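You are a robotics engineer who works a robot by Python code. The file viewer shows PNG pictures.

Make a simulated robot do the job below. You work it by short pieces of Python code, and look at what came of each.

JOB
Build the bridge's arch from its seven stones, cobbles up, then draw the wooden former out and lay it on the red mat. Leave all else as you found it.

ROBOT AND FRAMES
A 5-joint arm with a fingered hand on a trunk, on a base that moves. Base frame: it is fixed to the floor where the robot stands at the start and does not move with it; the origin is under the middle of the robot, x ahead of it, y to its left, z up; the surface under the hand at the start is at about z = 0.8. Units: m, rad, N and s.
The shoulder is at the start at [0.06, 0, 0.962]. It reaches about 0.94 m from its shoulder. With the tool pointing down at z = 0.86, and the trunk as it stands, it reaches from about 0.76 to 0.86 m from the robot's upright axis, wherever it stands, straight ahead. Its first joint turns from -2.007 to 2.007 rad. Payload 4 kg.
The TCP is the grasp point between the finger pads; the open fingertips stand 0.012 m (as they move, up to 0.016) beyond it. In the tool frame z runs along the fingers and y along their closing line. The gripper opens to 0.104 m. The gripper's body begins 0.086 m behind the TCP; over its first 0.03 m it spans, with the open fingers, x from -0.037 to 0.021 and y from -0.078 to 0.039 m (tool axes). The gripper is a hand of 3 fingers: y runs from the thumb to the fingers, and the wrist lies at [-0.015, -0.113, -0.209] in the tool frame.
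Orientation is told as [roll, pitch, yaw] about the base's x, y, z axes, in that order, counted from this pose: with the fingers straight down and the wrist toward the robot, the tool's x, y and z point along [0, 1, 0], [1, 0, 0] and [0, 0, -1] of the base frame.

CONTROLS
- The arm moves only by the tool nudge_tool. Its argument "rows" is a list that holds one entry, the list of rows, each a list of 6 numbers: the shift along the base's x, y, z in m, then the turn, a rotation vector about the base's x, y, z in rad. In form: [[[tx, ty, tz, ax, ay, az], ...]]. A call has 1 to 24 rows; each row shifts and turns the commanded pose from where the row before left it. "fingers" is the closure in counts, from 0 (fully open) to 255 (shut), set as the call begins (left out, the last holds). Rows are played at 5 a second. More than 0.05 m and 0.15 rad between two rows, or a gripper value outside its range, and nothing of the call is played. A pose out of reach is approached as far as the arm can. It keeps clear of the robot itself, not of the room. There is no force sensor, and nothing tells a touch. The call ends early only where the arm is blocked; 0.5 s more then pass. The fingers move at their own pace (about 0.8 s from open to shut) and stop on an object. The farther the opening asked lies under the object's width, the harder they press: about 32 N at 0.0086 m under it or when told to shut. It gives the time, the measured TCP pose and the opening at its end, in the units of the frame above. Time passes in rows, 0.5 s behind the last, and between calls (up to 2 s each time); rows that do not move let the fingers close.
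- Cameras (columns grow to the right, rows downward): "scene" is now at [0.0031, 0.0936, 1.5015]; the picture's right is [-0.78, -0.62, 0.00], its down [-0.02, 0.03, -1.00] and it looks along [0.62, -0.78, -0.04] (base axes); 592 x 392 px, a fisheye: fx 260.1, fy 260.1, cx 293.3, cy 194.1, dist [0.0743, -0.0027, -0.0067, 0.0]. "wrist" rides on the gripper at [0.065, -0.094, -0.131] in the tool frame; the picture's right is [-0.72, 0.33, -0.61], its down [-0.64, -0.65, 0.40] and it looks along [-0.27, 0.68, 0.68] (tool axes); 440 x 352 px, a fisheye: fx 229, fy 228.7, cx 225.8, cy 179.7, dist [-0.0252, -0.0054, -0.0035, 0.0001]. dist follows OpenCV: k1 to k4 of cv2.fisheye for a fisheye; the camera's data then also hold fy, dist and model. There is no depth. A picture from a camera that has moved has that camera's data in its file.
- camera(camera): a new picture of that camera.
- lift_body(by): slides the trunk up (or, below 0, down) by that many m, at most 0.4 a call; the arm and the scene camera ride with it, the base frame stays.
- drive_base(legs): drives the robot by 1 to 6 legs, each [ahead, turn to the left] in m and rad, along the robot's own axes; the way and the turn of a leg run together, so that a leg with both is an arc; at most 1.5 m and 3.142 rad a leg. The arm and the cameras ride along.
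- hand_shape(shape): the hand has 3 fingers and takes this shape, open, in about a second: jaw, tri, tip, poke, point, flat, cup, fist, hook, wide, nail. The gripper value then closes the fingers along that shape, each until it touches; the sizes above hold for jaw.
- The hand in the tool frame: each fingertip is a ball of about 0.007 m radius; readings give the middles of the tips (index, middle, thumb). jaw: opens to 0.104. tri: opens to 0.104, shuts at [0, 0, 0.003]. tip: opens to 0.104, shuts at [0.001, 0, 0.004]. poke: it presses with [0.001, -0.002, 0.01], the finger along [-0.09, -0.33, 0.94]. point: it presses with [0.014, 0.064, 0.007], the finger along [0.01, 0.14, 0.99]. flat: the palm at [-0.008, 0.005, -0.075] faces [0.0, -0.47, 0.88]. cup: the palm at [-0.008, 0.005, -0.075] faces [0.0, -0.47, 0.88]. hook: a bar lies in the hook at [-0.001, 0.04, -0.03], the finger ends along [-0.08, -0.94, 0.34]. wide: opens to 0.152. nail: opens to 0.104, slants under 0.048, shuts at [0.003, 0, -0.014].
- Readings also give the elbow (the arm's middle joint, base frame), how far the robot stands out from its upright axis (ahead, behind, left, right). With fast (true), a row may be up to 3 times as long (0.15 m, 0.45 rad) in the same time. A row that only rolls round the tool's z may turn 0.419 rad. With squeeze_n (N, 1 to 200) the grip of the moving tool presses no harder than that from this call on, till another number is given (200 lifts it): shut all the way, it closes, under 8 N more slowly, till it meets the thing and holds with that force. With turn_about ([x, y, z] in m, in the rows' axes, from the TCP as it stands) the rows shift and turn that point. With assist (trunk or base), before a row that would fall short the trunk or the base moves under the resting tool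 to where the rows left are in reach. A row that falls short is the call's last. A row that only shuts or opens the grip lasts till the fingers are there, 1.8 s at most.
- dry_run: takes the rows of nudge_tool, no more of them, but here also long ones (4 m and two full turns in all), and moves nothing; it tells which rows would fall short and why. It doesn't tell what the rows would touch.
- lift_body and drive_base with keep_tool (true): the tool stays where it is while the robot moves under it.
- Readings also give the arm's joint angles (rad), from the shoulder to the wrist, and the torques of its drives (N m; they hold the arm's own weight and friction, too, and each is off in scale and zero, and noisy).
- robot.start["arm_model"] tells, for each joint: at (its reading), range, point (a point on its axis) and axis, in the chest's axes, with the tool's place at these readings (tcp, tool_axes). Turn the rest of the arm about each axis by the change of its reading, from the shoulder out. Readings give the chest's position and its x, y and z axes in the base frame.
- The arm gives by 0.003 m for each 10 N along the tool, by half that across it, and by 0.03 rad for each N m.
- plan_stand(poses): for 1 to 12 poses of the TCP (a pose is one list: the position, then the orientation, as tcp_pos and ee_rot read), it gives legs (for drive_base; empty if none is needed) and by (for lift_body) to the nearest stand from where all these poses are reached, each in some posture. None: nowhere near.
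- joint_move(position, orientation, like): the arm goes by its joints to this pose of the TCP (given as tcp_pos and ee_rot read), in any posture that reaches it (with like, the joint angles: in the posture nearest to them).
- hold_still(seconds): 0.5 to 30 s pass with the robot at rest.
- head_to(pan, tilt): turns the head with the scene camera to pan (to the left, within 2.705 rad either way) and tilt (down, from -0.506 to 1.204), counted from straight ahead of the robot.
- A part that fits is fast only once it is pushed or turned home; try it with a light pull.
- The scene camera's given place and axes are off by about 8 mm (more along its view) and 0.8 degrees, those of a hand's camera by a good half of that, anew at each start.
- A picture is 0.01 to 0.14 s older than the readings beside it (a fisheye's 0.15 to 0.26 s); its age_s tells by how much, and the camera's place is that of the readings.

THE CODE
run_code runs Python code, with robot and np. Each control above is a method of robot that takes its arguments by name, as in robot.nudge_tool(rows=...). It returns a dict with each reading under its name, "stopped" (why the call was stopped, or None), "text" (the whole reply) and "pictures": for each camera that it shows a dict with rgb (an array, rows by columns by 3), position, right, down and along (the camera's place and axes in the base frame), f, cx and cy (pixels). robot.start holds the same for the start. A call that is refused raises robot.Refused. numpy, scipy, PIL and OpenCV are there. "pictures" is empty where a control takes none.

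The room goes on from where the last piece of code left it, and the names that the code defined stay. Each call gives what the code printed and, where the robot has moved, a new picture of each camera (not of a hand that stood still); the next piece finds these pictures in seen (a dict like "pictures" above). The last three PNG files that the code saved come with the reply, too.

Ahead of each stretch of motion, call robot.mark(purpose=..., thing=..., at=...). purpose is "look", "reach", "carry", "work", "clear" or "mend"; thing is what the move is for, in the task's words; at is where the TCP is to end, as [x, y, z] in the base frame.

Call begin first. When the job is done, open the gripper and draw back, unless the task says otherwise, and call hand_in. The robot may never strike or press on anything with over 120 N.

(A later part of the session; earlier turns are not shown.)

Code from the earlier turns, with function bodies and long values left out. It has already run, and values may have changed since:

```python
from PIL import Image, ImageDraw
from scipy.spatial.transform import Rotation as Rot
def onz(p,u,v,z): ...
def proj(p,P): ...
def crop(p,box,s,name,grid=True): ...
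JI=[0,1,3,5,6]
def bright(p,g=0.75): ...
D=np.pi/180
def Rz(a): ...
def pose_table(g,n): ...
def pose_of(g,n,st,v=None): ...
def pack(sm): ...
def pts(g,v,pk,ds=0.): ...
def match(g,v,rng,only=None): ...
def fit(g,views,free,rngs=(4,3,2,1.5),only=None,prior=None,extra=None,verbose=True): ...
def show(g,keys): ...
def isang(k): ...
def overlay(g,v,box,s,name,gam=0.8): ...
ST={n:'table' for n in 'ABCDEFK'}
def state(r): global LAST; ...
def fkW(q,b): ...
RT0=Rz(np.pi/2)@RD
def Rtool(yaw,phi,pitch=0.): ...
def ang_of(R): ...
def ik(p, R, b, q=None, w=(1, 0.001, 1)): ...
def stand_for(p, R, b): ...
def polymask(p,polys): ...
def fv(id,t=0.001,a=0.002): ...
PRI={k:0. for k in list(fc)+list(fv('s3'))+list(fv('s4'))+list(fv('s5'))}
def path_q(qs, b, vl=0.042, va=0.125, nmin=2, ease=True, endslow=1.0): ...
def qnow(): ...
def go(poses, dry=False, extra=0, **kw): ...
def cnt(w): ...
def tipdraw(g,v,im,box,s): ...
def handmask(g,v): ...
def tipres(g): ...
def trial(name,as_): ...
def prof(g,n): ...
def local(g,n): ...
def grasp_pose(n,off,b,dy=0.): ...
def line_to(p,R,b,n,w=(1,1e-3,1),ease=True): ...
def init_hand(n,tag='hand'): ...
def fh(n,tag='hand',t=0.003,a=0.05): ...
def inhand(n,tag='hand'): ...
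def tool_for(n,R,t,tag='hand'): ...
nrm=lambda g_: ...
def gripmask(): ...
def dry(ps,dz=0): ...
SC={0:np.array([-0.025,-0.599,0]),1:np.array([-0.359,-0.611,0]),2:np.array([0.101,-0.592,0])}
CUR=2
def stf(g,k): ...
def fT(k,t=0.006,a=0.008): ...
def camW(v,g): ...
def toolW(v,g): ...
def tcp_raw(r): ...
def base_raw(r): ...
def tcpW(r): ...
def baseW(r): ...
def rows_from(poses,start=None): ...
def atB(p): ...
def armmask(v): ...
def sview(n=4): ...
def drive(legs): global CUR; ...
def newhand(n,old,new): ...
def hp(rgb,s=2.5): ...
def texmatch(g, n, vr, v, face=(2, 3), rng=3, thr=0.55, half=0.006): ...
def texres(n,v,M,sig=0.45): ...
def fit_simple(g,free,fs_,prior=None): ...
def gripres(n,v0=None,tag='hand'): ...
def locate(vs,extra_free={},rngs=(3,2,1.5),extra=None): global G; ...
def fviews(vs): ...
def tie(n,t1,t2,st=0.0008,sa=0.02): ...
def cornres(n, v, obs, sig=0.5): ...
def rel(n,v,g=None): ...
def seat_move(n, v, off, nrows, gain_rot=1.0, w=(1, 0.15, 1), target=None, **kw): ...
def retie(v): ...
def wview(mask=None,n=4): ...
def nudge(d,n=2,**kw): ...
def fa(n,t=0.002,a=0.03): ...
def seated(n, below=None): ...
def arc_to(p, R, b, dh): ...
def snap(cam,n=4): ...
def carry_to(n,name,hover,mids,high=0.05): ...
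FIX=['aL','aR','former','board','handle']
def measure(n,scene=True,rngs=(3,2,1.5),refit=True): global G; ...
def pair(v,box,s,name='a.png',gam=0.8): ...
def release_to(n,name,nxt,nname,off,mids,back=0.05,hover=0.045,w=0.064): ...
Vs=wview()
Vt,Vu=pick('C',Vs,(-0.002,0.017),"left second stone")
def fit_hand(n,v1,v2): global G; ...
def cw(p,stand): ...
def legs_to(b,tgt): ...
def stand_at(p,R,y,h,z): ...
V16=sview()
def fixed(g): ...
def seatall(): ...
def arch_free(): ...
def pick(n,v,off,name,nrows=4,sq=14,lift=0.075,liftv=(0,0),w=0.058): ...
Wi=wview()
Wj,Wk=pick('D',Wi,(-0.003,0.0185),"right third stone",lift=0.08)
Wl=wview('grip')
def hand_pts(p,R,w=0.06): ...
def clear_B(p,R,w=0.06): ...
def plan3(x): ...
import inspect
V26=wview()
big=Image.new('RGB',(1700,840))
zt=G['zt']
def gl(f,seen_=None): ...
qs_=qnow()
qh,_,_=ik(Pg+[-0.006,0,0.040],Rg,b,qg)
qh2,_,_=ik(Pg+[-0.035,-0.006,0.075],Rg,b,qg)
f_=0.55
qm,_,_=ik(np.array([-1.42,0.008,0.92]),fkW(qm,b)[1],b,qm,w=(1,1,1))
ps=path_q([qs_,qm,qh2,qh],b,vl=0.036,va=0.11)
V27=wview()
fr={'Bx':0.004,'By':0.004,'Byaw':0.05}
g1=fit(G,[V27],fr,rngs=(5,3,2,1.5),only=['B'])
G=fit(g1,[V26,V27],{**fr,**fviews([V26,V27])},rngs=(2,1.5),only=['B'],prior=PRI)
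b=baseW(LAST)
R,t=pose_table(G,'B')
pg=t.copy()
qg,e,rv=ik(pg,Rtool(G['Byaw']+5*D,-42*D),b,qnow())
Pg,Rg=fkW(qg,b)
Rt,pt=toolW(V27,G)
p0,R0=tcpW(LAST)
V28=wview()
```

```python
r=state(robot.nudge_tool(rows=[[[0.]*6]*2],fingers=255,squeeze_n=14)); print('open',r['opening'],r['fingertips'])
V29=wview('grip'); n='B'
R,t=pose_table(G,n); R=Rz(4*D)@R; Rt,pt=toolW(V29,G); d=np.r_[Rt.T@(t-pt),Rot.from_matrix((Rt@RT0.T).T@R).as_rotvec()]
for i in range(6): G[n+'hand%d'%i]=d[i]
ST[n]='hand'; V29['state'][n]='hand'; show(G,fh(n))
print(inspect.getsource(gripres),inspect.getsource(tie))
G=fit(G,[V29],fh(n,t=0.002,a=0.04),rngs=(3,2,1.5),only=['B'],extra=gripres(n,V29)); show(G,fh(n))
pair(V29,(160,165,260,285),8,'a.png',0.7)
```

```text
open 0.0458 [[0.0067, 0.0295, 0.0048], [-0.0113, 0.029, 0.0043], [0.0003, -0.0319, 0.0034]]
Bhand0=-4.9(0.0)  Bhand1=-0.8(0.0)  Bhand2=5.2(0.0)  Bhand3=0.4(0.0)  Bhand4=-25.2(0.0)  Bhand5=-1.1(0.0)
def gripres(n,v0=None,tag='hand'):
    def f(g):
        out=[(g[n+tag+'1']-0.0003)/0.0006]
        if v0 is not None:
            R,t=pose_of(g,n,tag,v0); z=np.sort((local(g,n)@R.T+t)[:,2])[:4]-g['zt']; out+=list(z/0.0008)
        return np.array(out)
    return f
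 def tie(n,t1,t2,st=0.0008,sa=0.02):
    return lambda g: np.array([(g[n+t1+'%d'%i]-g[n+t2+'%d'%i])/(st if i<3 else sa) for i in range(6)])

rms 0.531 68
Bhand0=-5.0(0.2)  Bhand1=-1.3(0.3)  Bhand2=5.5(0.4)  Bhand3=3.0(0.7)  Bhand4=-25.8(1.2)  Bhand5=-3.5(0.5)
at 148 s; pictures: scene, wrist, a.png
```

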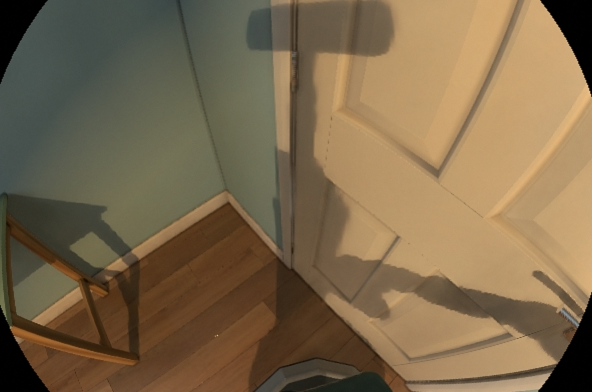

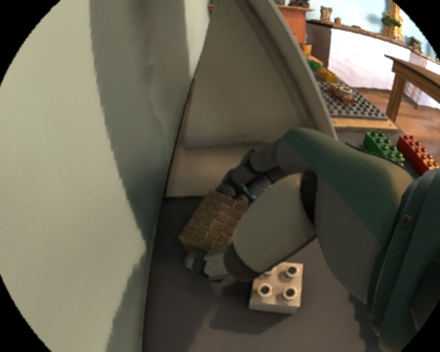

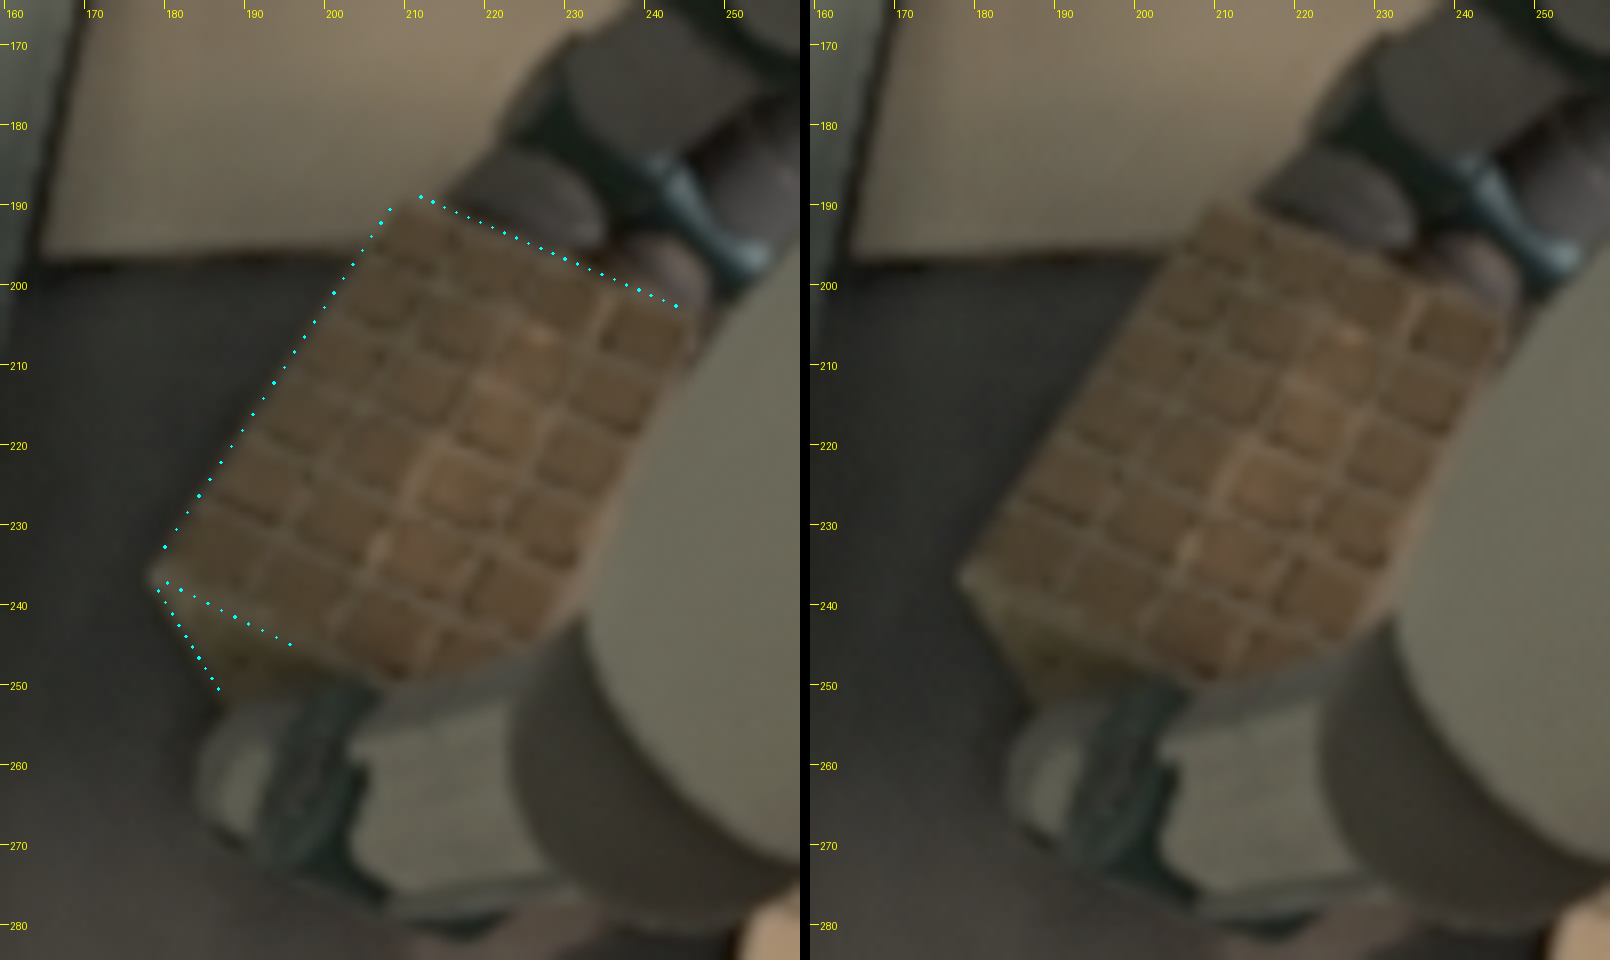

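```python
print({k:(SC[k]).round(3) for k in SC})
pp,Rpp=tool_for('B',*pose_of(G,'B','arch'),'hand'); print(pp,ang_of(Rpp)/D)
pp0=pp; Rpp0=Rtool(G['byaw'],ang_of(Rpp)[1])
for Rx_ in (Rpp,Rpp0):
  for y in (-0.57,-0.60):
    for h in (0.3,0.39,0.5):
        bb,q,e,rv=stand_at(pp,Rx_,y,h,0.8364); print(y,h,bb.round(3),q[JI].round(2),round(e,4),(rv/D).round(1))
allv={k:v for k,v in globals().items() if isinstance(v,dict) and 'kind' in v and 'p' in v}
for k,v in allv.items():
    c=camW(v,G); print(k,v['kind'],v.get('stand'),np.round(c['position'],2),np.round(c['along'],2),np.round(proj(c,np.array([0.003,-0.03,0.837]))))
```

```text
{0: array([-0.025, -0.599,  0.   ]), 1: array([-0.359, -0.611,  0.   ]), 2: array([ 0.101, -0.592,  0.   ]), 3: array([ 0.069, -0.596,  0.   ]), 4: array([-0.408, -0.577,  0.   ]), 5: array([ 0.262, -0.592,  0.   ]), 6: array([-0.439, -0.571,  0.   ]), 7: array([-0.2  , -0.645,  0.   ]), 8: array([-1.333, -0.638,  0.   ]), 9: array([-2.009, -0.317,  0.   ])}
[-0.02735523  0.01809842  0.88978774] [  3.39968463 -25.87054483  -2.40787466]
-0.57 0.3 [ 0.368 -0.57   0.3    0.836] [-1.89  0.61  1.11  0.68  0.71] 0.0 [ 0.  0. -0.]
-0.57 0.39 [ 0.366 -0.57   0.39   0.836] [-1.8   0.59  1.15  0.67  0.71] 0.0 [ 0.  0. -0.]
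-0.57 0.5 [ 0.365 -0.57   0.5    0.836] [-1.69  0.56  1.19  0.65  0.71] 0.0 [-0.  0. -0.]
-0.6 0.3 [ 0.39  -0.6    0.3    0.836] [-1.89  0.77  0.85  0.79  0.71] 0.0 [ 0.  0. -0.]
-0.6 0.39 [ 0.388 -0.6    0.39   0.836] [-1.8   0.74  0.9   0.77  0.71] 0.0 [ 0.  0. -0.]
-0.6 0.5 [ 0.386 -0.6    0.5    0.836] [-1.69  0.71  0.96  0.74  0.71] 0.0 [ 0.  0. -0.]
-0.57 0.3 [ 0.29  -0.57   0.3    0.836] [-1.8   0.44  1.39  0.54  0.68] 0.0 [ 0.  0. -0.]
-0.57 0.39 [ 0.289 -0.57   0.39   0.836] [-1.71  0.42  1.42  0.53  0.68] 0.0 [ 0.  0. -0.]
-0.57 0.5 [ 0.288 -0.57   0.5    0.836] [-1.6   0.4   1.45  0.52  0.68] 0.0 [ 0.  0. -0.]
-0.6 0.3 [ 0.308 -0.6    0.3    0.836] [-1.8   0.56  1.22  0.6   0.68] 0.0 [ 0.  0. -0.]
-0.6 0.39 [ 0.306 -0.6    0.39   0.836] [-1.71  0.53  1.25  0.59  0.68] 0.0 [ 0.  0. -0.]
-0.6 0.5 [ 0.306 -0.6    0.5    0.836] [-1.6   0.51  1.28  0.58  0.68] 0.0 [ 0.  0. -0.]
V3 sc 0 [-0.07 -0.35  1.41] [ 0.06  0.57 -0.82] [311. 219.]
V4 sc 0 [-0.07 -0.35  1.28] [ 0.06  0.57 -0.82] [314. 190.]
V5 sc None [-0.41 -0.37  1.29] [ 0.06  0.57 -0.82] [447. 176.]
Va wc None [-0.3  -0.28  1.02] [ 0.35  0.71 -0.61] [294. 249.]
Vw0 wc None [-0.74 -0.38  1.09] [ 0.47  0.57 -0.68] [354. 210.]
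Vb wc None [-0.29 -0.28  0.97] [ 0.36  0.71 -0.61] [315. 239.]
Vc wc 1 [-0.28 -0.28  0.93] [ 0.37  0.71 -0.6 ] [329. 233.]
Vd wc None [-0.28 -0.28  1.01] [ 0.38  0.71 -0.6 ] [289. 238.]
Ve wc 2 [ 0.18 -0.26  1.01] [ 0.38  0.71 -0.6 ] [116.   4.]
V7 sc 2 [ 0.05 -0.34  1.29] [ 0.14  0.6  -0.79] [236. 216.]
vr wc None [-0.3  -0.28  1.02] [ 0.35  0.71 -0.61] [294. 249.]
vc wc None [-0.28 -0.28  0.93] [ 0.37  0.71 -0.6 ] [329. 233.]
V8 sc 3 [-0.02 -0.36  1.29] [ 0.04  0.61 -0.79] [293. 203.]
Vf wc 3 [ 0.09 -0.25  1.01] [ 0.26  0.76 -0.6 ] [167.  68.]
Vg wc 3 [-0.11 -0.08  1.04] [ 0.1   0.69 -0.71] [257. 325.]
V9 sc 3 [-0.01 -0.36  1.29] [ 0.04  0.61 -0.79] [292. 203.]
Vh wc 3 [-0.12 -0.08  1.02] [ 0.1   0.69 -0.71] [271. 322.]
V10 sc 3 [-0.01 -0.36  1.29] [ 0.04  0.61 -0.79] [291. 203.]
Vi wc 3 [-0.12 -0.08  1.01] [ 0.1   0.69 -0.71] [277. 322.]
V11 sc 3 [-0.01 -0.36  1.29] [ 0.04  0.61 -0.79] [292. 203.]
Vj wc 3 [-0.11 -0.08  1.05] [ 0.11  0.69 -0.71] [245. 321.]
Vk wc 3 [ 0.13 -0.24  0.98] [ 0.39  0.66 -0.64] [116.  21.]
V12 sc 3 [-0.01 -0.36  1.29] [ 0.04  0.61 -0.79] [291. 203.]
Vl wc 3 [ 0.13 -0.24  0.94] [ 0.4   0.66 -0.64] [130. -11.]
Vm wc 3 [ 0.13 -0.24  1.02] [ 0.39  0.66 -0.64] [100.  38.]
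Vn wc 4 [-0.18 -0.3   1.02] [ 0.66  0.4  -0.64] [219.  91.]
V13 sc 4 [-0.37 -0.33  1.29] [ 0.32  0.52 -0.79] [357. 163.]
Vo wc 4 [-0.03 -0.08  0.96] [ 0.58  0.7  -0.42] [ 72. 172.]
V14 sc 4 [-0.37 -0.33  1.29] [ 0.32  0.52 -0.79] [357. 163.]
Vp wc 4 [-0.03 -0.08  0.95] [ 0.58  0.7  -0.42] [ 86. 170.]
Vq wc 4 [-0.03 -0.08  0.94] [ 0.58  0.7  -0.42] [ 90. 170.]
Vr wc 4 [-0.06 -0.08  0.99] [ 0.56  0.71 -0.44] [ 82. 206.]
Vs wc 4 [-0.19 -0.27  0.97] [ 0.6   0.57 -0.56] [263. 144.]
V15 sc 4 [-0.37 -0.33  1.29] [ 0.32  0.52 -0.79] [357. 163.]
Vt wc 4 [-0.18 -0.27  0.92] [ 0.61  0.57 -0.55] [287. 128.]
Vu wc 4 [-0.18 -0.27  0.99] [ 0.61  0.57 -0.55] [241. 142.]
Vv wc 5 [ 0.25 -0.21  0.99] [ 0.12  0.83 -0.55] [147. -13.]
V16 sc 5 [ 0.14 -0.37  1.29] [-0.07  0.61 -0.79] [250. 192.]
Vw wc 5 [-0.05 -0.08  1.04] [-0.06  0.71 -0.71] [245. 319.]
V17 sc 5 [ 0.14 -0.37  1.29] [-0.07  0.61 -0.79] [251. 192.]
Vx wc 5 [-0.05 -0.08  1.03] [-0.06  0.7  -0.71] [247. 315.]
Vy wc 5 [-0.05 -0.08  1.02] [-0.06  0.7  -0.71] [249. 314.]
Vz wc 5 [-0.03 -0.08  1.07] [-0.04  0.71 -0.71] [215. 311.]
Wa_ wc 5 [ 0.11 -0.26  1.  ] [ 0.05  0.7  -0.72] [172.  92.]
V18 sc 5 [ 0.14 -0.37  1.29] [-0.07  0.61 -0.79] [251. 192.]
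Wb wc 5 [ 0.1  -0.25  0.96] [ 0.04  0.7  -0.72] [190.  71.]
Wc wc 5 [ 0.1  -0.25  1.03] [ 0.03  0.69 -0.72] [175. 118.]
Wd wc 6 [-0.3  -0.22  1.03] [ 0.53  0.44 -0.72] [290. 142.]
V19 sc 6 [-0.36 -0.33  1.29] [ 0.4   0.47 -0.79] [326. 158.]
We wc 6 [-0.07 -0.07  0.98] [ 0.58  0.68 -0.45] [ 91. 218.]
Wf_ wc 6 [-0.06 -0.07  0.96] [ 0.58  0.68 -0.45] [102. 218.]
Wg wc 6 [-0.06 -0.08  0.96] [ 0.58  0.68 -0.45] [106. 215.]
Wh wc 6 [-0.08 -0.07  1.  ] [ 0.56  0.68 -0.47] [ 94. 234.]
Wi wc 6 [-0.1  -0.24  0.95] [ 0.68  0.54 -0.49] [226.  88.]
V20 sc 6 [-0.36 -0.33  1.29] [ 0.4   0.47 -0.79] [326. 158.]
Wj wc 6 [-0.08 -0.25  0.9 ] [ 0.7   0.54 -0.46] [254.  61.]
Wk wc 6 [-0.08 -0.25  0.98] [ 0.7   0.54 -0.47] [189.  80.]
Wl wc 7 [ 0.05 -0.23  0.98] [ 0.5   0.73 -0.47] [153.  38.]
V21 sc 7 [-0.2  -0.39  1.29] [ 0.24  0.57 -0.79] [310. 174.]
Wm wc 7 [-0.06 -0.07  1.03] [ 0.39  0.69 -0.61] [123. 265.]
V22 sc 7 [-0.2  -0.39  1.29] [ 0.24  0.57 -0.79] [310. 174.]
Wn wc 7 [-0.06 -0.07  1.01] [ 0.39  0.68 -0.62] [131. 258.]
Wo wc 7 [-0.06 -0.07  1.01] [ 0.39  0.68 -0.62] [130. 257.]
V23 sc 7 [-0.2  -0.39  1.29] [ 0.24  0.57 -0.79] [310. 174.]
Wp wc 7 [-0.07 -0.07  1.05] [ 0.38  0.68 -0.62] [118. 265.]
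V24 sc 7 [-0.2  -0.39  1.29] [ 0.24  0.57 -0.79] [310. 174.]
V25 sc 8 [-1.39 -0.39  1.29] [ 0.08  0.61 -0.79] [598. 162.]
V26 wc 9 [-1.63 -0.02  1.07] [ 0.65 -0.03 -0.76] [264.  23.]
V27 wc 9 [-1.4   0.04  1.  ] [ 0.74  0.01 -0.67] [232.  38.]
V28 wc 9 [-1.39  0.04  0.96] [ 0.74  0.   -0.67] [230.  32.]
V29 wc 9 [-1.39  0.04  0.96] [ 0.74  0.   -0.67] [230.  33.]
at 148 s; pictures: none, as the robot has not moved
```

```python
crop(bright(V16['p'],0.8),(0,0,592,392),2.5,'a.png')
big=Image.new('RGB',(1800,1200))
for i,v in enumerate([Wl,Vs,Vt,Wi,Wj,Wk]):
    u=proj(camW(v,G),np.array([0.003,-0.02,0.837])).round().astype(int)
    big.paste(crop(bright(v['p'],0.7),(u[0]-30,max(u[1]-30,0),u[0]+30,max(u[1]-30,0)+60),10,'b.png'),(600*(i%3),600*(i//3)))
big.save('b.png')
```

```text
Traceback (most recent call last):
  File "code94", line 2, in <module>
    crop(bright(V16['p'],0.8),(0,0,592,392),2.5,'a.png')
    ~~~~^^^^^^^^^^^^^^^^^^^^^^^^^^^^^^^^^^^^^^^^^^^^^^^^
  File "code2", line 25, in crop
    im=Image.fromarray(p['rgb']).crop(box).resize(((box[2]-box[0])*s,(box[3]-box[1])*s),Image.BICUBIC)
TypeError: 'float' object cannot be interpreted as an integer
at 148 s; pictures: none, as the robot has not moved
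```

```python
crop(bright(V16['p'],0.8),(0,0,592,392),3,'a.png')
big=Image.new('RGB',(1800,1200))
for i,v in enumerate([Wl,Vs,Vt,Wi,Wj,Wk]):
    u=[int(x) for x in proj(camW(v,G),np.array([0.003,-0.02,0.837])).round()]
    big.paste(crop(bright(v['p'],0.7),(u[0]-30,max(u[1]-30,0),u[0]+30,max(u[1]-30,0)+60),10,'b.png'),(600*(i%3),600*(i//3)))
big.save('b.png')
```

```text
at 148 s; pictures: a.png, b.png
```

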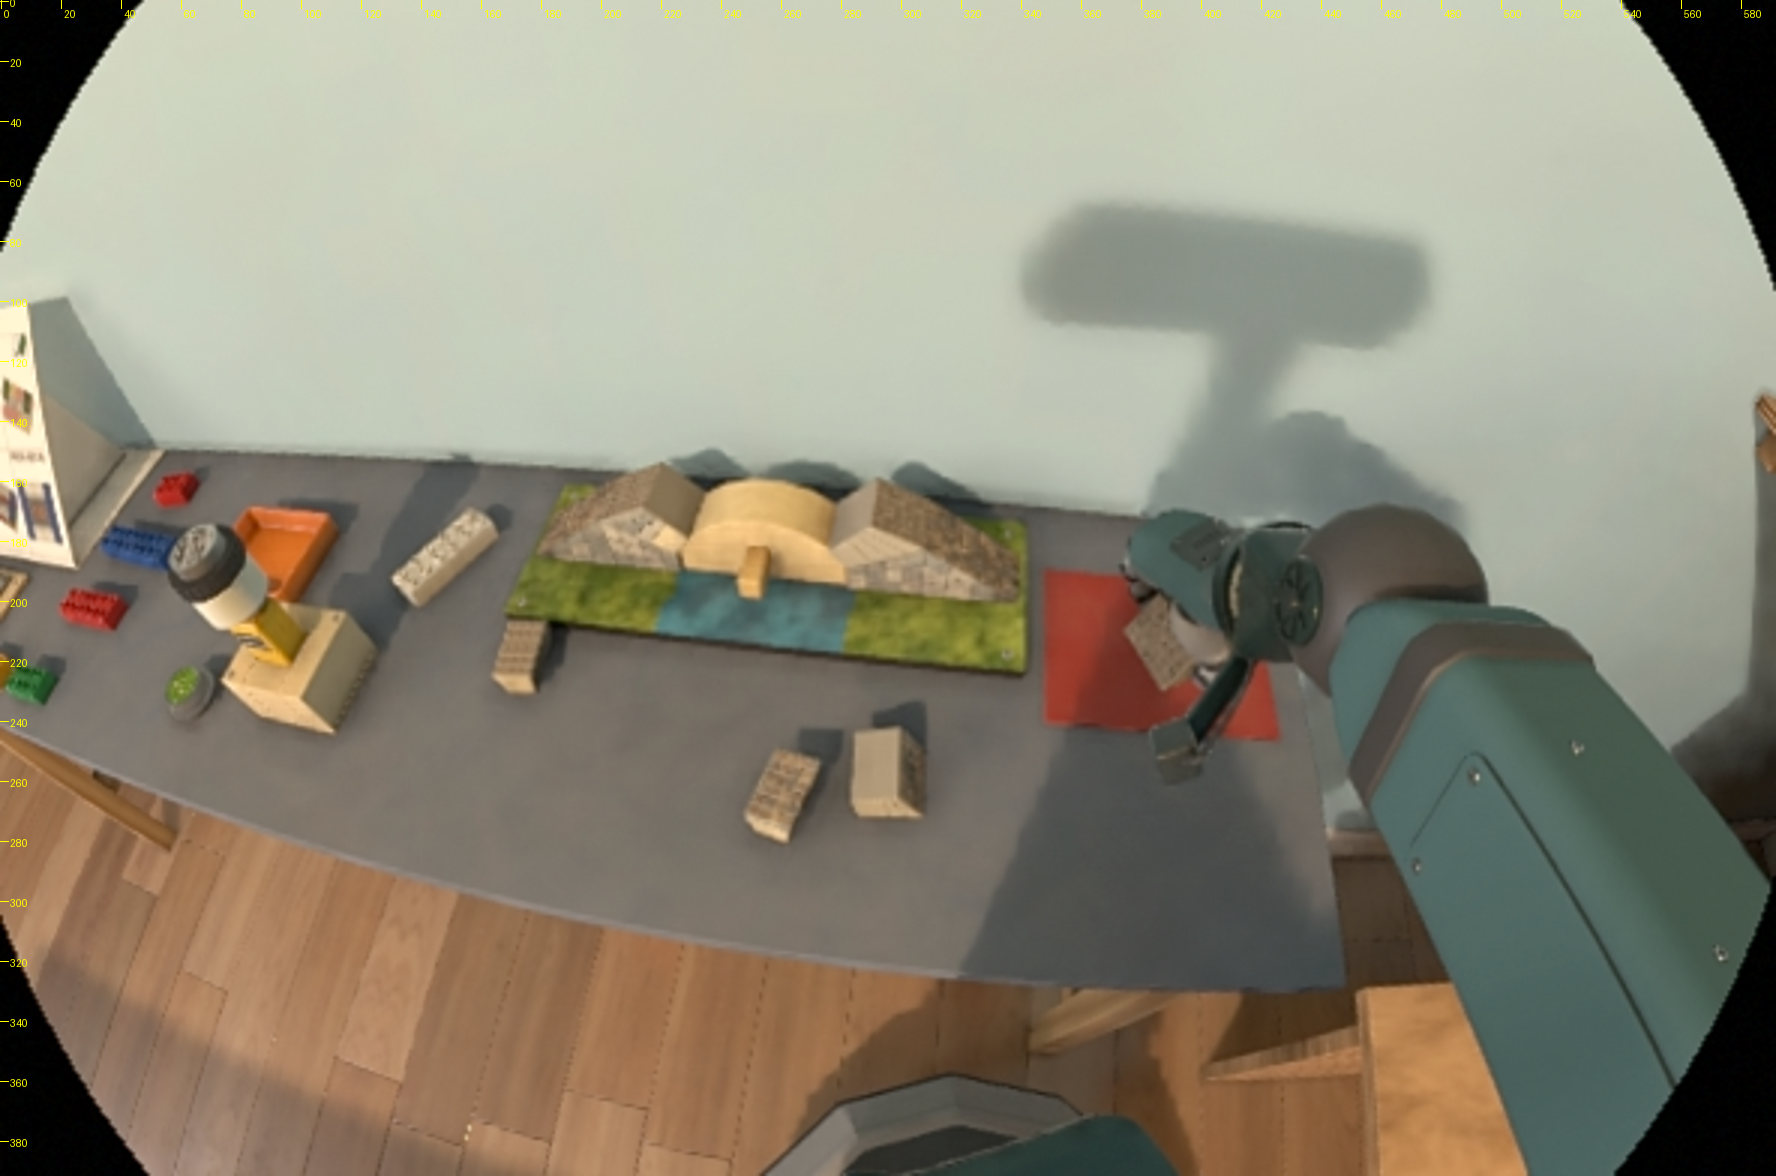

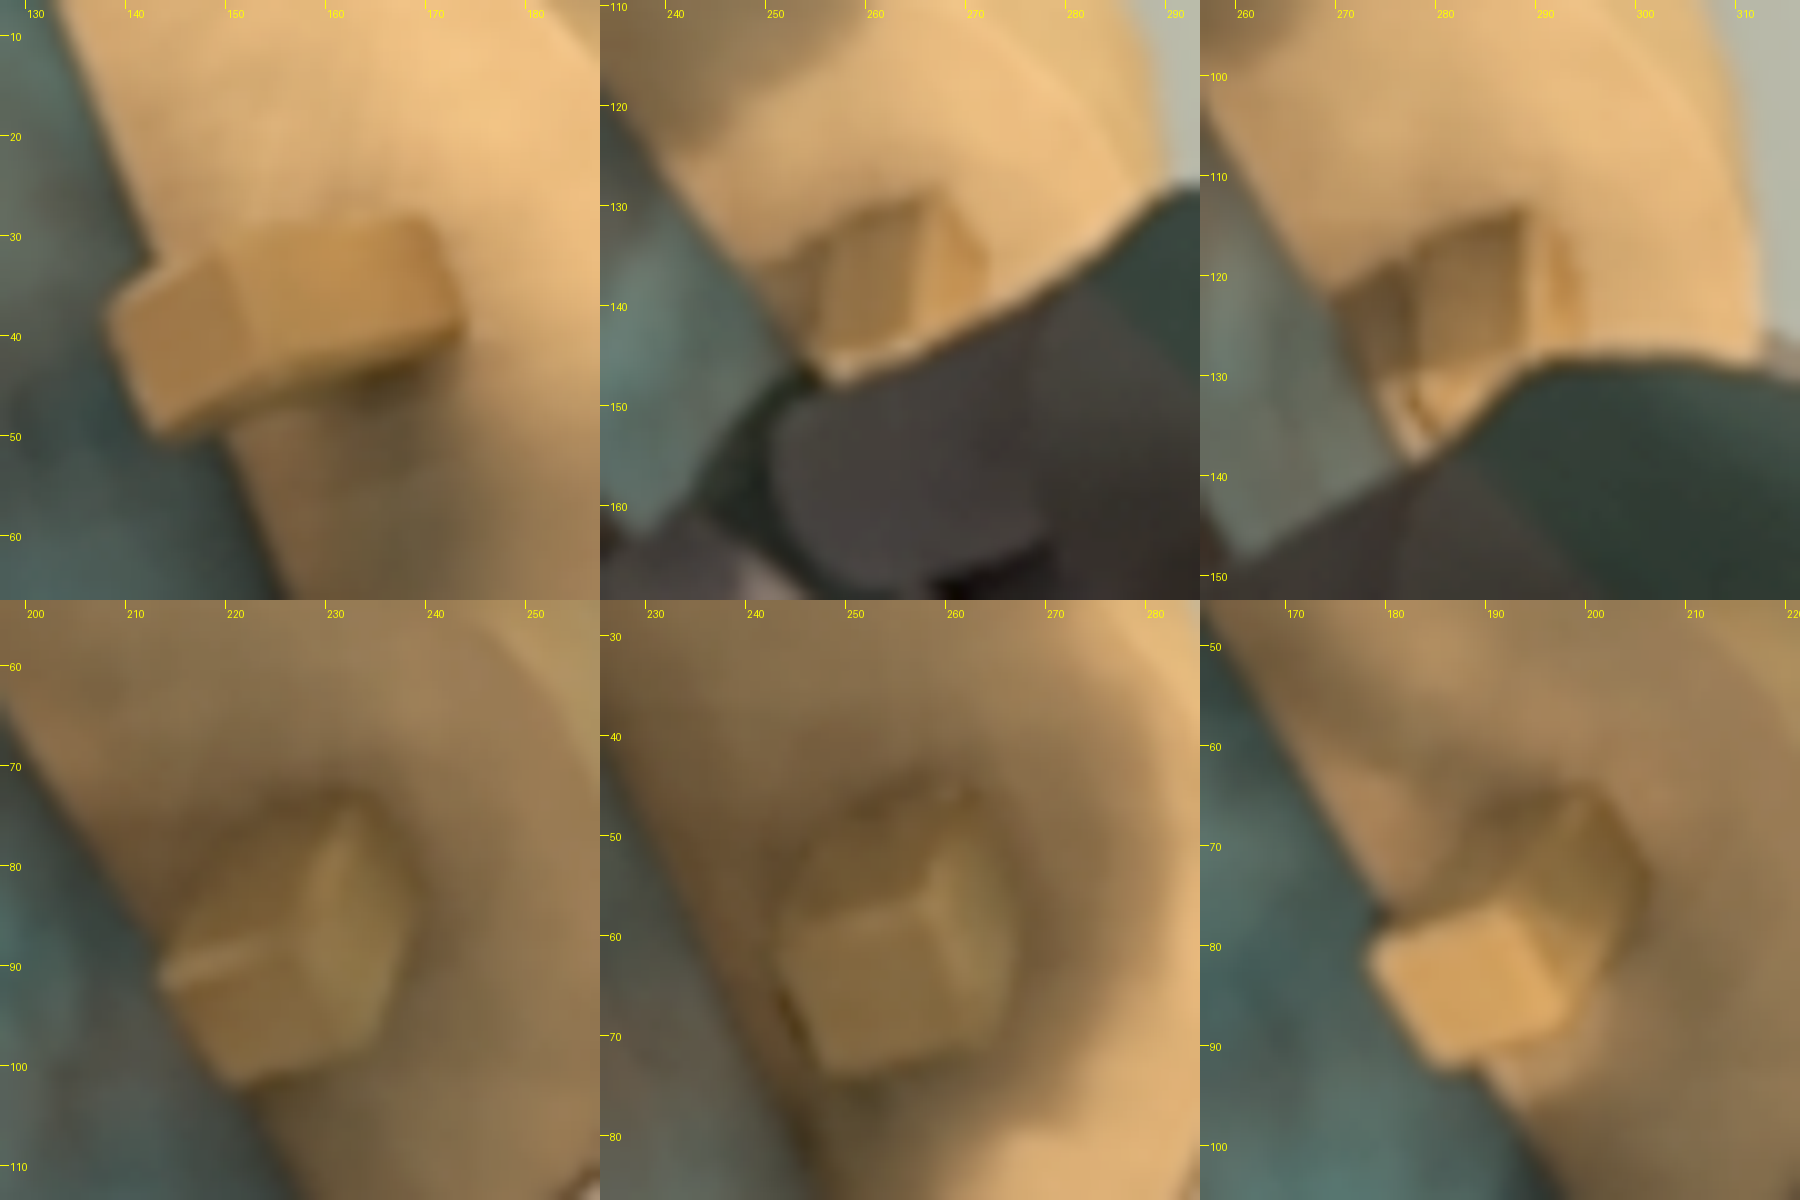

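```python
b=baseW(LAST); qs_=qnow(); P0_,R0_=fkW(qs_,b)
qa,_,_=ik(P0_+[-0.004,0,0.030],R0_,b,qs_)
qb,_,_=ik(P0_+[-0.040,-0.010,0.080],R0_,b,qa)
qt=np.array([0.70,-0.10,0,1.92,0,0.52,0.75])
ps=path_q([qs_,qa,qb,qt],b,vl=0.036,va=0.11)
for P,Q in ps: print((P*1000).round(0),(ang_of(Q)/D).round(0),clear_B(P,Q,0.046))
txt=dry(ps); print(txt)
if 'every row' in txt:
    robot.mark(purpose="carry", thing="left third arch stone", at=atB(pp))
    go(ps)
    V30=wview('grip')
    newhand('B','hand','handb'); V30['state']['B']='handb'
    G=fit(G,[V30],fh('B','handb',0.001,0.03),rngs=(2,1.5,1.2),only=['B'],extra=gripres('B',None,'handb')); show(G,fh('B','handb'))
    pair(V30,(160,165,260,285),8,'a.png',0.7); print(ST)
```

```text
[-1286.    50.   837.] [-111.  -43.    0.] {'wall': (35, 'thumb'), 'table': (23, 'middle'), 'white': (29, 'thumb'), 'card': (35, 'knuckle'), 'blue': (65, 'knuckle')}
[-1295.    48.   868.] [-111.  -44.    1.] {'wall': (36, 'thumb'), 'table': (54, 'middle'), 'white': (50, 'thumb'), 'card': (33, 'knuckle'), 'blue': (86, 'knuckle')}
[-1316.    41.   892.] [-111.  -44.    0.] {'wall': (43, 'thumb'), 'table': (78, 'middle'), 'white': (59, 'middle'), 'card': (46, 'knuckle'), 'blue': (100, 'middle')}
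[-1341.    35.   913.] [-111.  -44.    0.] {'wall': (49, 'thumb'), 'table': (99, 'middle'), 'white': (75, 'middle'), 'card': (68, 'knuckle'), 'blue': (112, 'middle')}
[-1367.    28.   931.] [-110.  -43.    0.] {'wall': (57, 'thumb'), 'table': (117, 'middle'), 'white': (93, 'middle'), 'card': (95, 'knuckle'), 'blue': (122, 'middle')}
[-1397.    20.   944.] [-109.  -41.    0.] {'wall': (65, 'thumb'), 'table': (130, 'middle'), 'white': (108, 'middle'), 'card': (125, 'knuckle'), 'blue': (128, 'middle')}
[-1428.    12.   952.] [-107.  -39.    1.] {'wall': (74, 'thumb'), 'table': (139, 'middle'), 'white': (124, 'middle'), 'card': (155, 'knuckle'), 'blue': (131, 'middle')}
[-1459.     3.   956.] [-104.  -36.    1.] {'wall': (82, 'cam'), 'table': (153, 'index'), 'white': (142, 'middle'), 'card': (186, 'knuckle'), 'blue': (134, 'middle')}
[-1491.    -6.   956.] [-102.  -33.    0.] {'wall': (88, 'cam'), 'table': (1000, 'index'), 'white': (161, 'middle'), 'card': (216, 'knuckle'), 'blue': (139, 'middle')}
[-1516.   -14.   953.] [-100.  -30.    0.] {'wall': (93, 'cam'), 'table': (1000, 'index'), 'white': (178, 'middle'), 'card': (239, 'knuckle'), 'blue': (146, 'middle')}
[-1527.   -17.   952.] [-99. -29.   0.] {'wall': (95, 'cam'), 'table': (1000, 'index'), 'white': (185, 'middle'), 'card': (250, 'knuckle'), 'blue': (150, 'middle')}
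every row is in reach
n=11 max 0.033 0.069 tcp [-1525.    -15.8   950.9] ang [-99.1 -29.2  -0.1] err [ 1.9  1.2 -0.8] [-0.1  0.2 -0.1] open 0.044 q [ 0.7   -0.093  1.916  0.52   0.752] chest 0.8364
rms 0.369 63
Bhandb0=-5.9(0.3)  Bhandb1=-0.4(0.4)  Bhandb2=5.4(0.6)  Bhandb3=4.0(0.8)  Bhandb4=-26.9(1.3)  Bhandb5=-2.8(0.5)
{'A': 'arch', 'B': 'handb', 'C': 'arch', 'D': 'arch', 'E': 'arch', 'F': 'arch', 'K': 'table'}
at 150 s; pictures: scene, wrist, a.png
```

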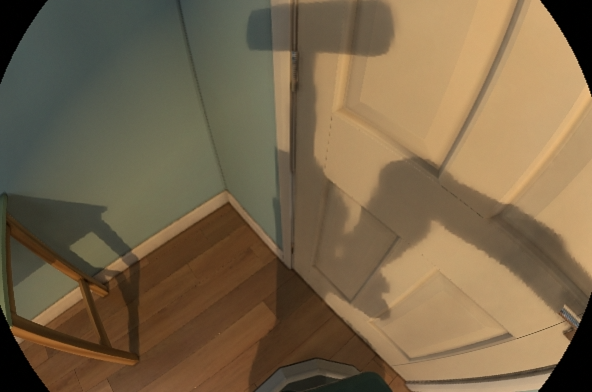

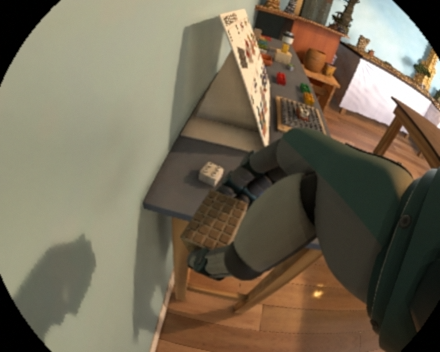

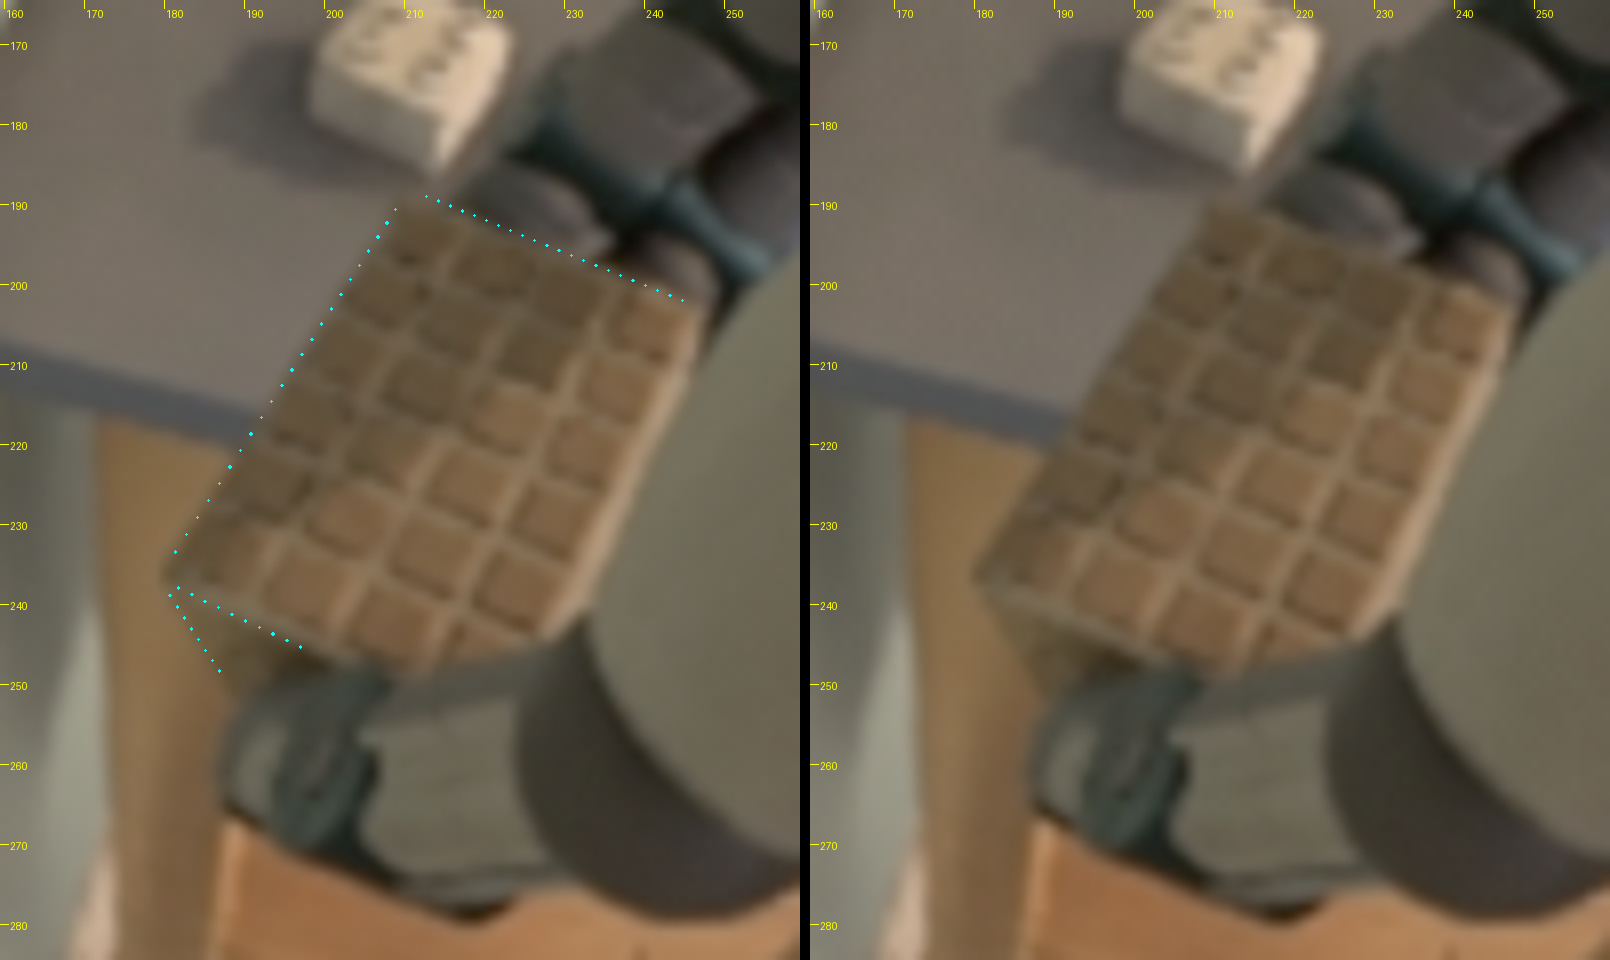

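```python
print(robot.start['text'][:900])
c=camW(V16,G)
for nm,u,z in [('table leg foot',(344,349),0),('table leg foot2',(343,340),0),('bench leg foot',(402,358),0),('bench corner',(453,330),0.52),('bench edge',(459,390),0.52),('base',(318,358),0.25),('base',(282,367),0.25),('base',(351,365),0.25),('base',(255,390),0.25),('table corner',(448,329),zt)]:
    p_=onz(c,*u,z); print(nm,p_.round(3),np.linalg.norm(p_[:2]-[0.2605,-0.5914]).round(3))
big=Image.new('RGB',(1680,1000))
big.paste(crop(bright(V27['p'],0.7),(300,0,440,160),6,'a.png'),(0,0)); big.paste(crop(bright(V30['p'],0.7),(300,30,440,190),6,'a.png'),(840,0)); big.save('a.png')
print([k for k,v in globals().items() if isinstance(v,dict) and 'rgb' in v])
```

```text
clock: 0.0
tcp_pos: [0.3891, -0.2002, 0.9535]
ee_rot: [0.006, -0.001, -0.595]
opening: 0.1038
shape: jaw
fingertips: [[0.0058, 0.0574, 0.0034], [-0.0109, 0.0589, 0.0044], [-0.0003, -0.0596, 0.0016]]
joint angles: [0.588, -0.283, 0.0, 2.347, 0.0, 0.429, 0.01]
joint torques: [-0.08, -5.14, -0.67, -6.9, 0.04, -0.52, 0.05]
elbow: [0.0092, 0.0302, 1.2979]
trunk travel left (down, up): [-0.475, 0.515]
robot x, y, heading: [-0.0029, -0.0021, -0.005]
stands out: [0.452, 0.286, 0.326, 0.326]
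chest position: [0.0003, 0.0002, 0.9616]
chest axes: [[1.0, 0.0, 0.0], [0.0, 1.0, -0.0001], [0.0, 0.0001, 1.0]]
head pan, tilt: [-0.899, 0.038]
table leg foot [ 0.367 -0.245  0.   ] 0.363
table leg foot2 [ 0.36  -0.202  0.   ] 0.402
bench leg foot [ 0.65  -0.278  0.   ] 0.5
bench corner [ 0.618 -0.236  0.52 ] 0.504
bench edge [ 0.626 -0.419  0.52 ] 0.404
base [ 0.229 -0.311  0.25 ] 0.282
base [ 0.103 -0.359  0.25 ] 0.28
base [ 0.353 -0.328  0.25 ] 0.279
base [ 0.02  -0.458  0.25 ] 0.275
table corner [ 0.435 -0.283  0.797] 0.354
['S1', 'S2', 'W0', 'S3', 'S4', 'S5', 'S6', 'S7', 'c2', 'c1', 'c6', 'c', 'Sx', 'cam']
at 150 s; pictures: a.png
```

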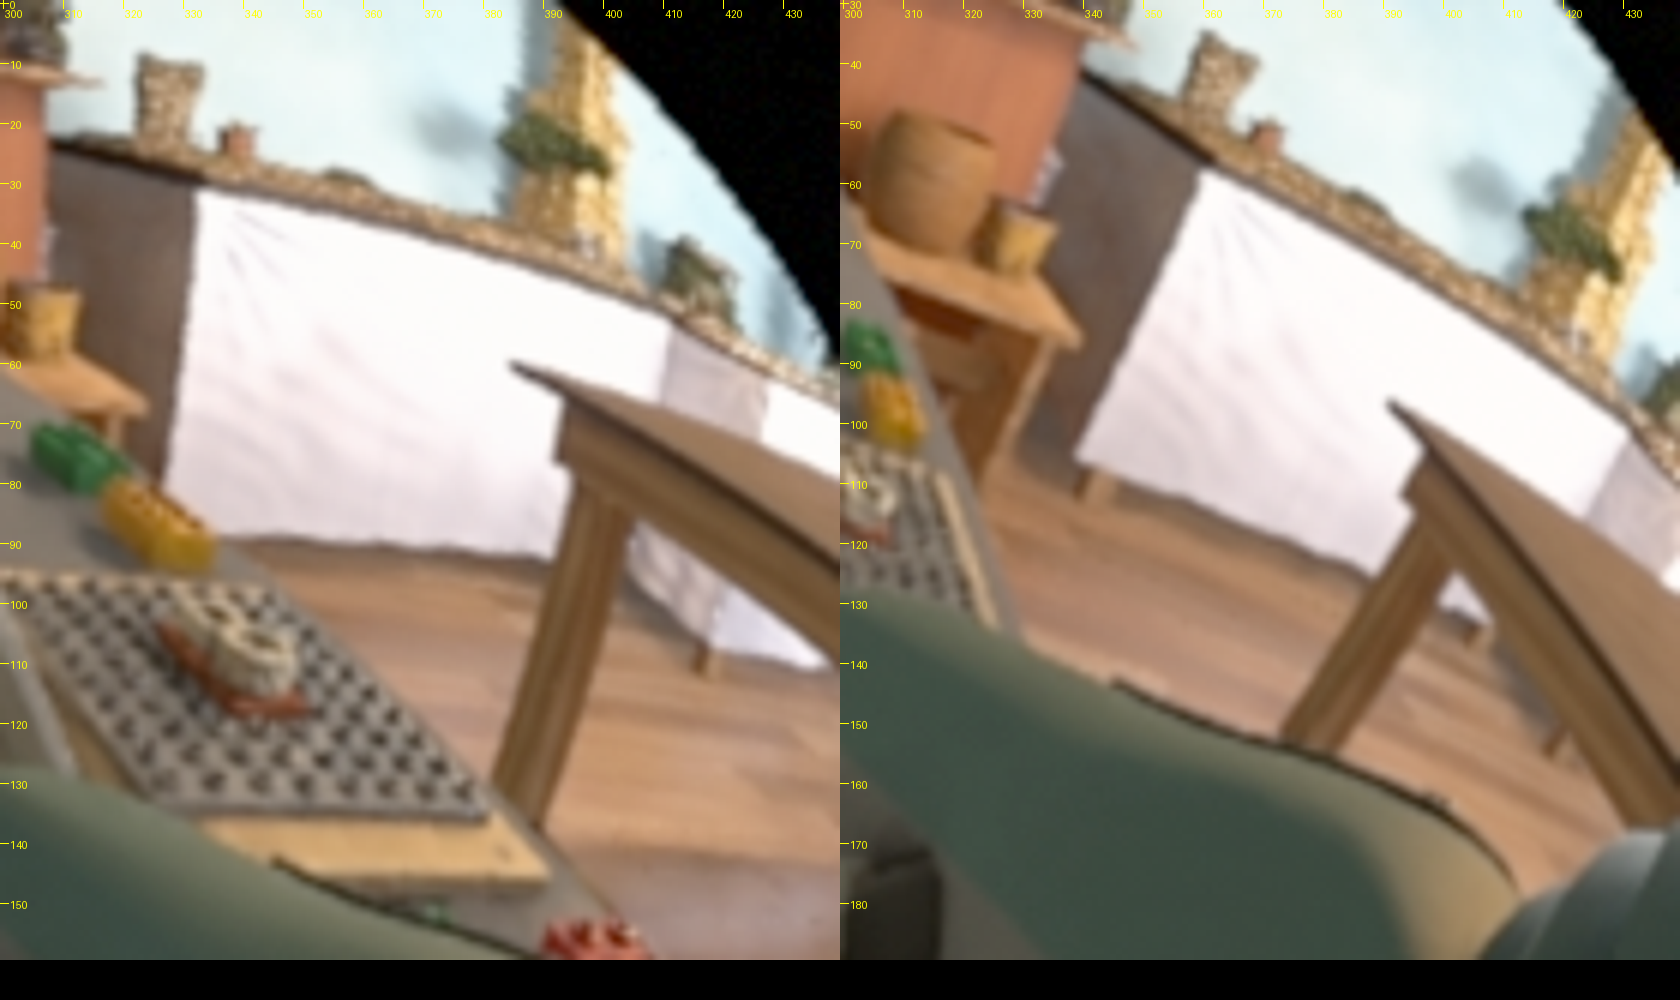

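```python
def simlegs(b,legs):
    c=b.copy(); out=[]
    for L,dh in legs:
        ch=L*np.sinc(dh/2/np.pi); c=c+np.array([ch*np.cos(c[2]+dh/2),ch*np.sin(c[2]+dh/2),dh,0]); out.append(c.round(3))
    return out
b=baseW(LAST)
legs=[[-0.45,-0.22],[0.06,-0.90],[0.97,0.0],[0.97,0.0]]
for c_ in simlegs(b,legs): print(c_)
robot.mark(purpose="carry", thing="left third arch stone", at=atB(pp))
r=drive(legs); print(r['text'])
```

```text
[-2.247 -0.693  0.9    0.836]
[-2.195 -0.668 -0.     0.836]
[-1.225 -0.668 -0.     0.836]
[-0.255 -0.668 -0.     0.836]
stand 10 [-0.2784 -0.7296 -0.0431  0.836 ] None open 0.0431
clock: 164.6
tcp_pos: [-0.5484, -0.8078, 0.9513]
ee_rot: [0.512, 0.003, 3.124]
opening: 0.0431
shape: jaw
fingertips: [[0.0057, 0.0279, 0.0033], [-0.0105, 0.0278, 0.0046], [-0.0012, -0.0317, 0.0028]]
joint angles: [0.7, -0.093, 0.0, 1.915, 0.0, 0.522, 0.752]
joint torques: [-0.26, -10.5, -0.29, -7.68, 0.03, -0.71, 0.01]
elbow: [-0.1329, -0.5057, 1.1782]
trunk travel left (down, up): [-0.35, 0.64]
robot x, y, heading: [-0.1098, -0.4462, -1.88]
stands out: [0.503, 0.286, 0.326, 0.376]
chest position: [-0.111, -0.448, 0.836]
chest axes: [[-0.3075, -0.9516, 0.0002], [0.9516, -0.3075, 0.0], [0.0001, 0.0002, 1.0]]
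head pan, tilt: [1.3, 0.902]
at 165 s; pictures: scene, wrist
```

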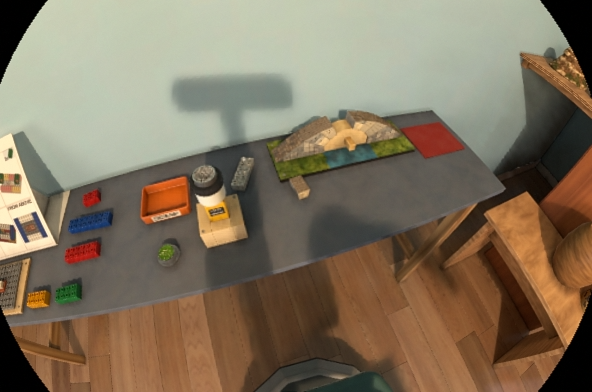

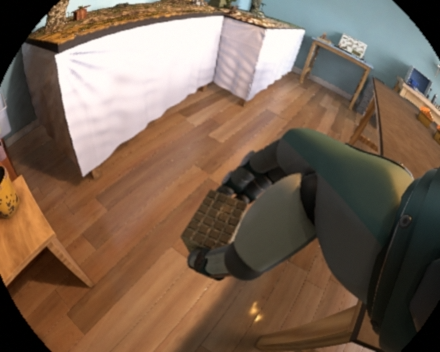

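```python
V31=sview()
G=fit(G,[V31],{**fT(CUR,0.015,0.015),**fviews([V31])},rngs=(6,4,3,2,1.5),prior=PRI,only=FIX+['A','C','D','E','F','K']); show(G,fT(CUR))
print(baseW(LAST))
pair(V31,(260,95,480,215),4,'a.png')
crop(bright(V31['p'],0.7),(380,20,592,392),4,'b.png')
```

```text
rms 0.45 442
T10x=-0.9(2.2)  T10y=3.0(1.6)  T10yaw=-0.3(0.2)
[-0.27936562 -0.7278187  -0.04687346  0.836     ]
at 165 s; pictures: a.png, b.png
```

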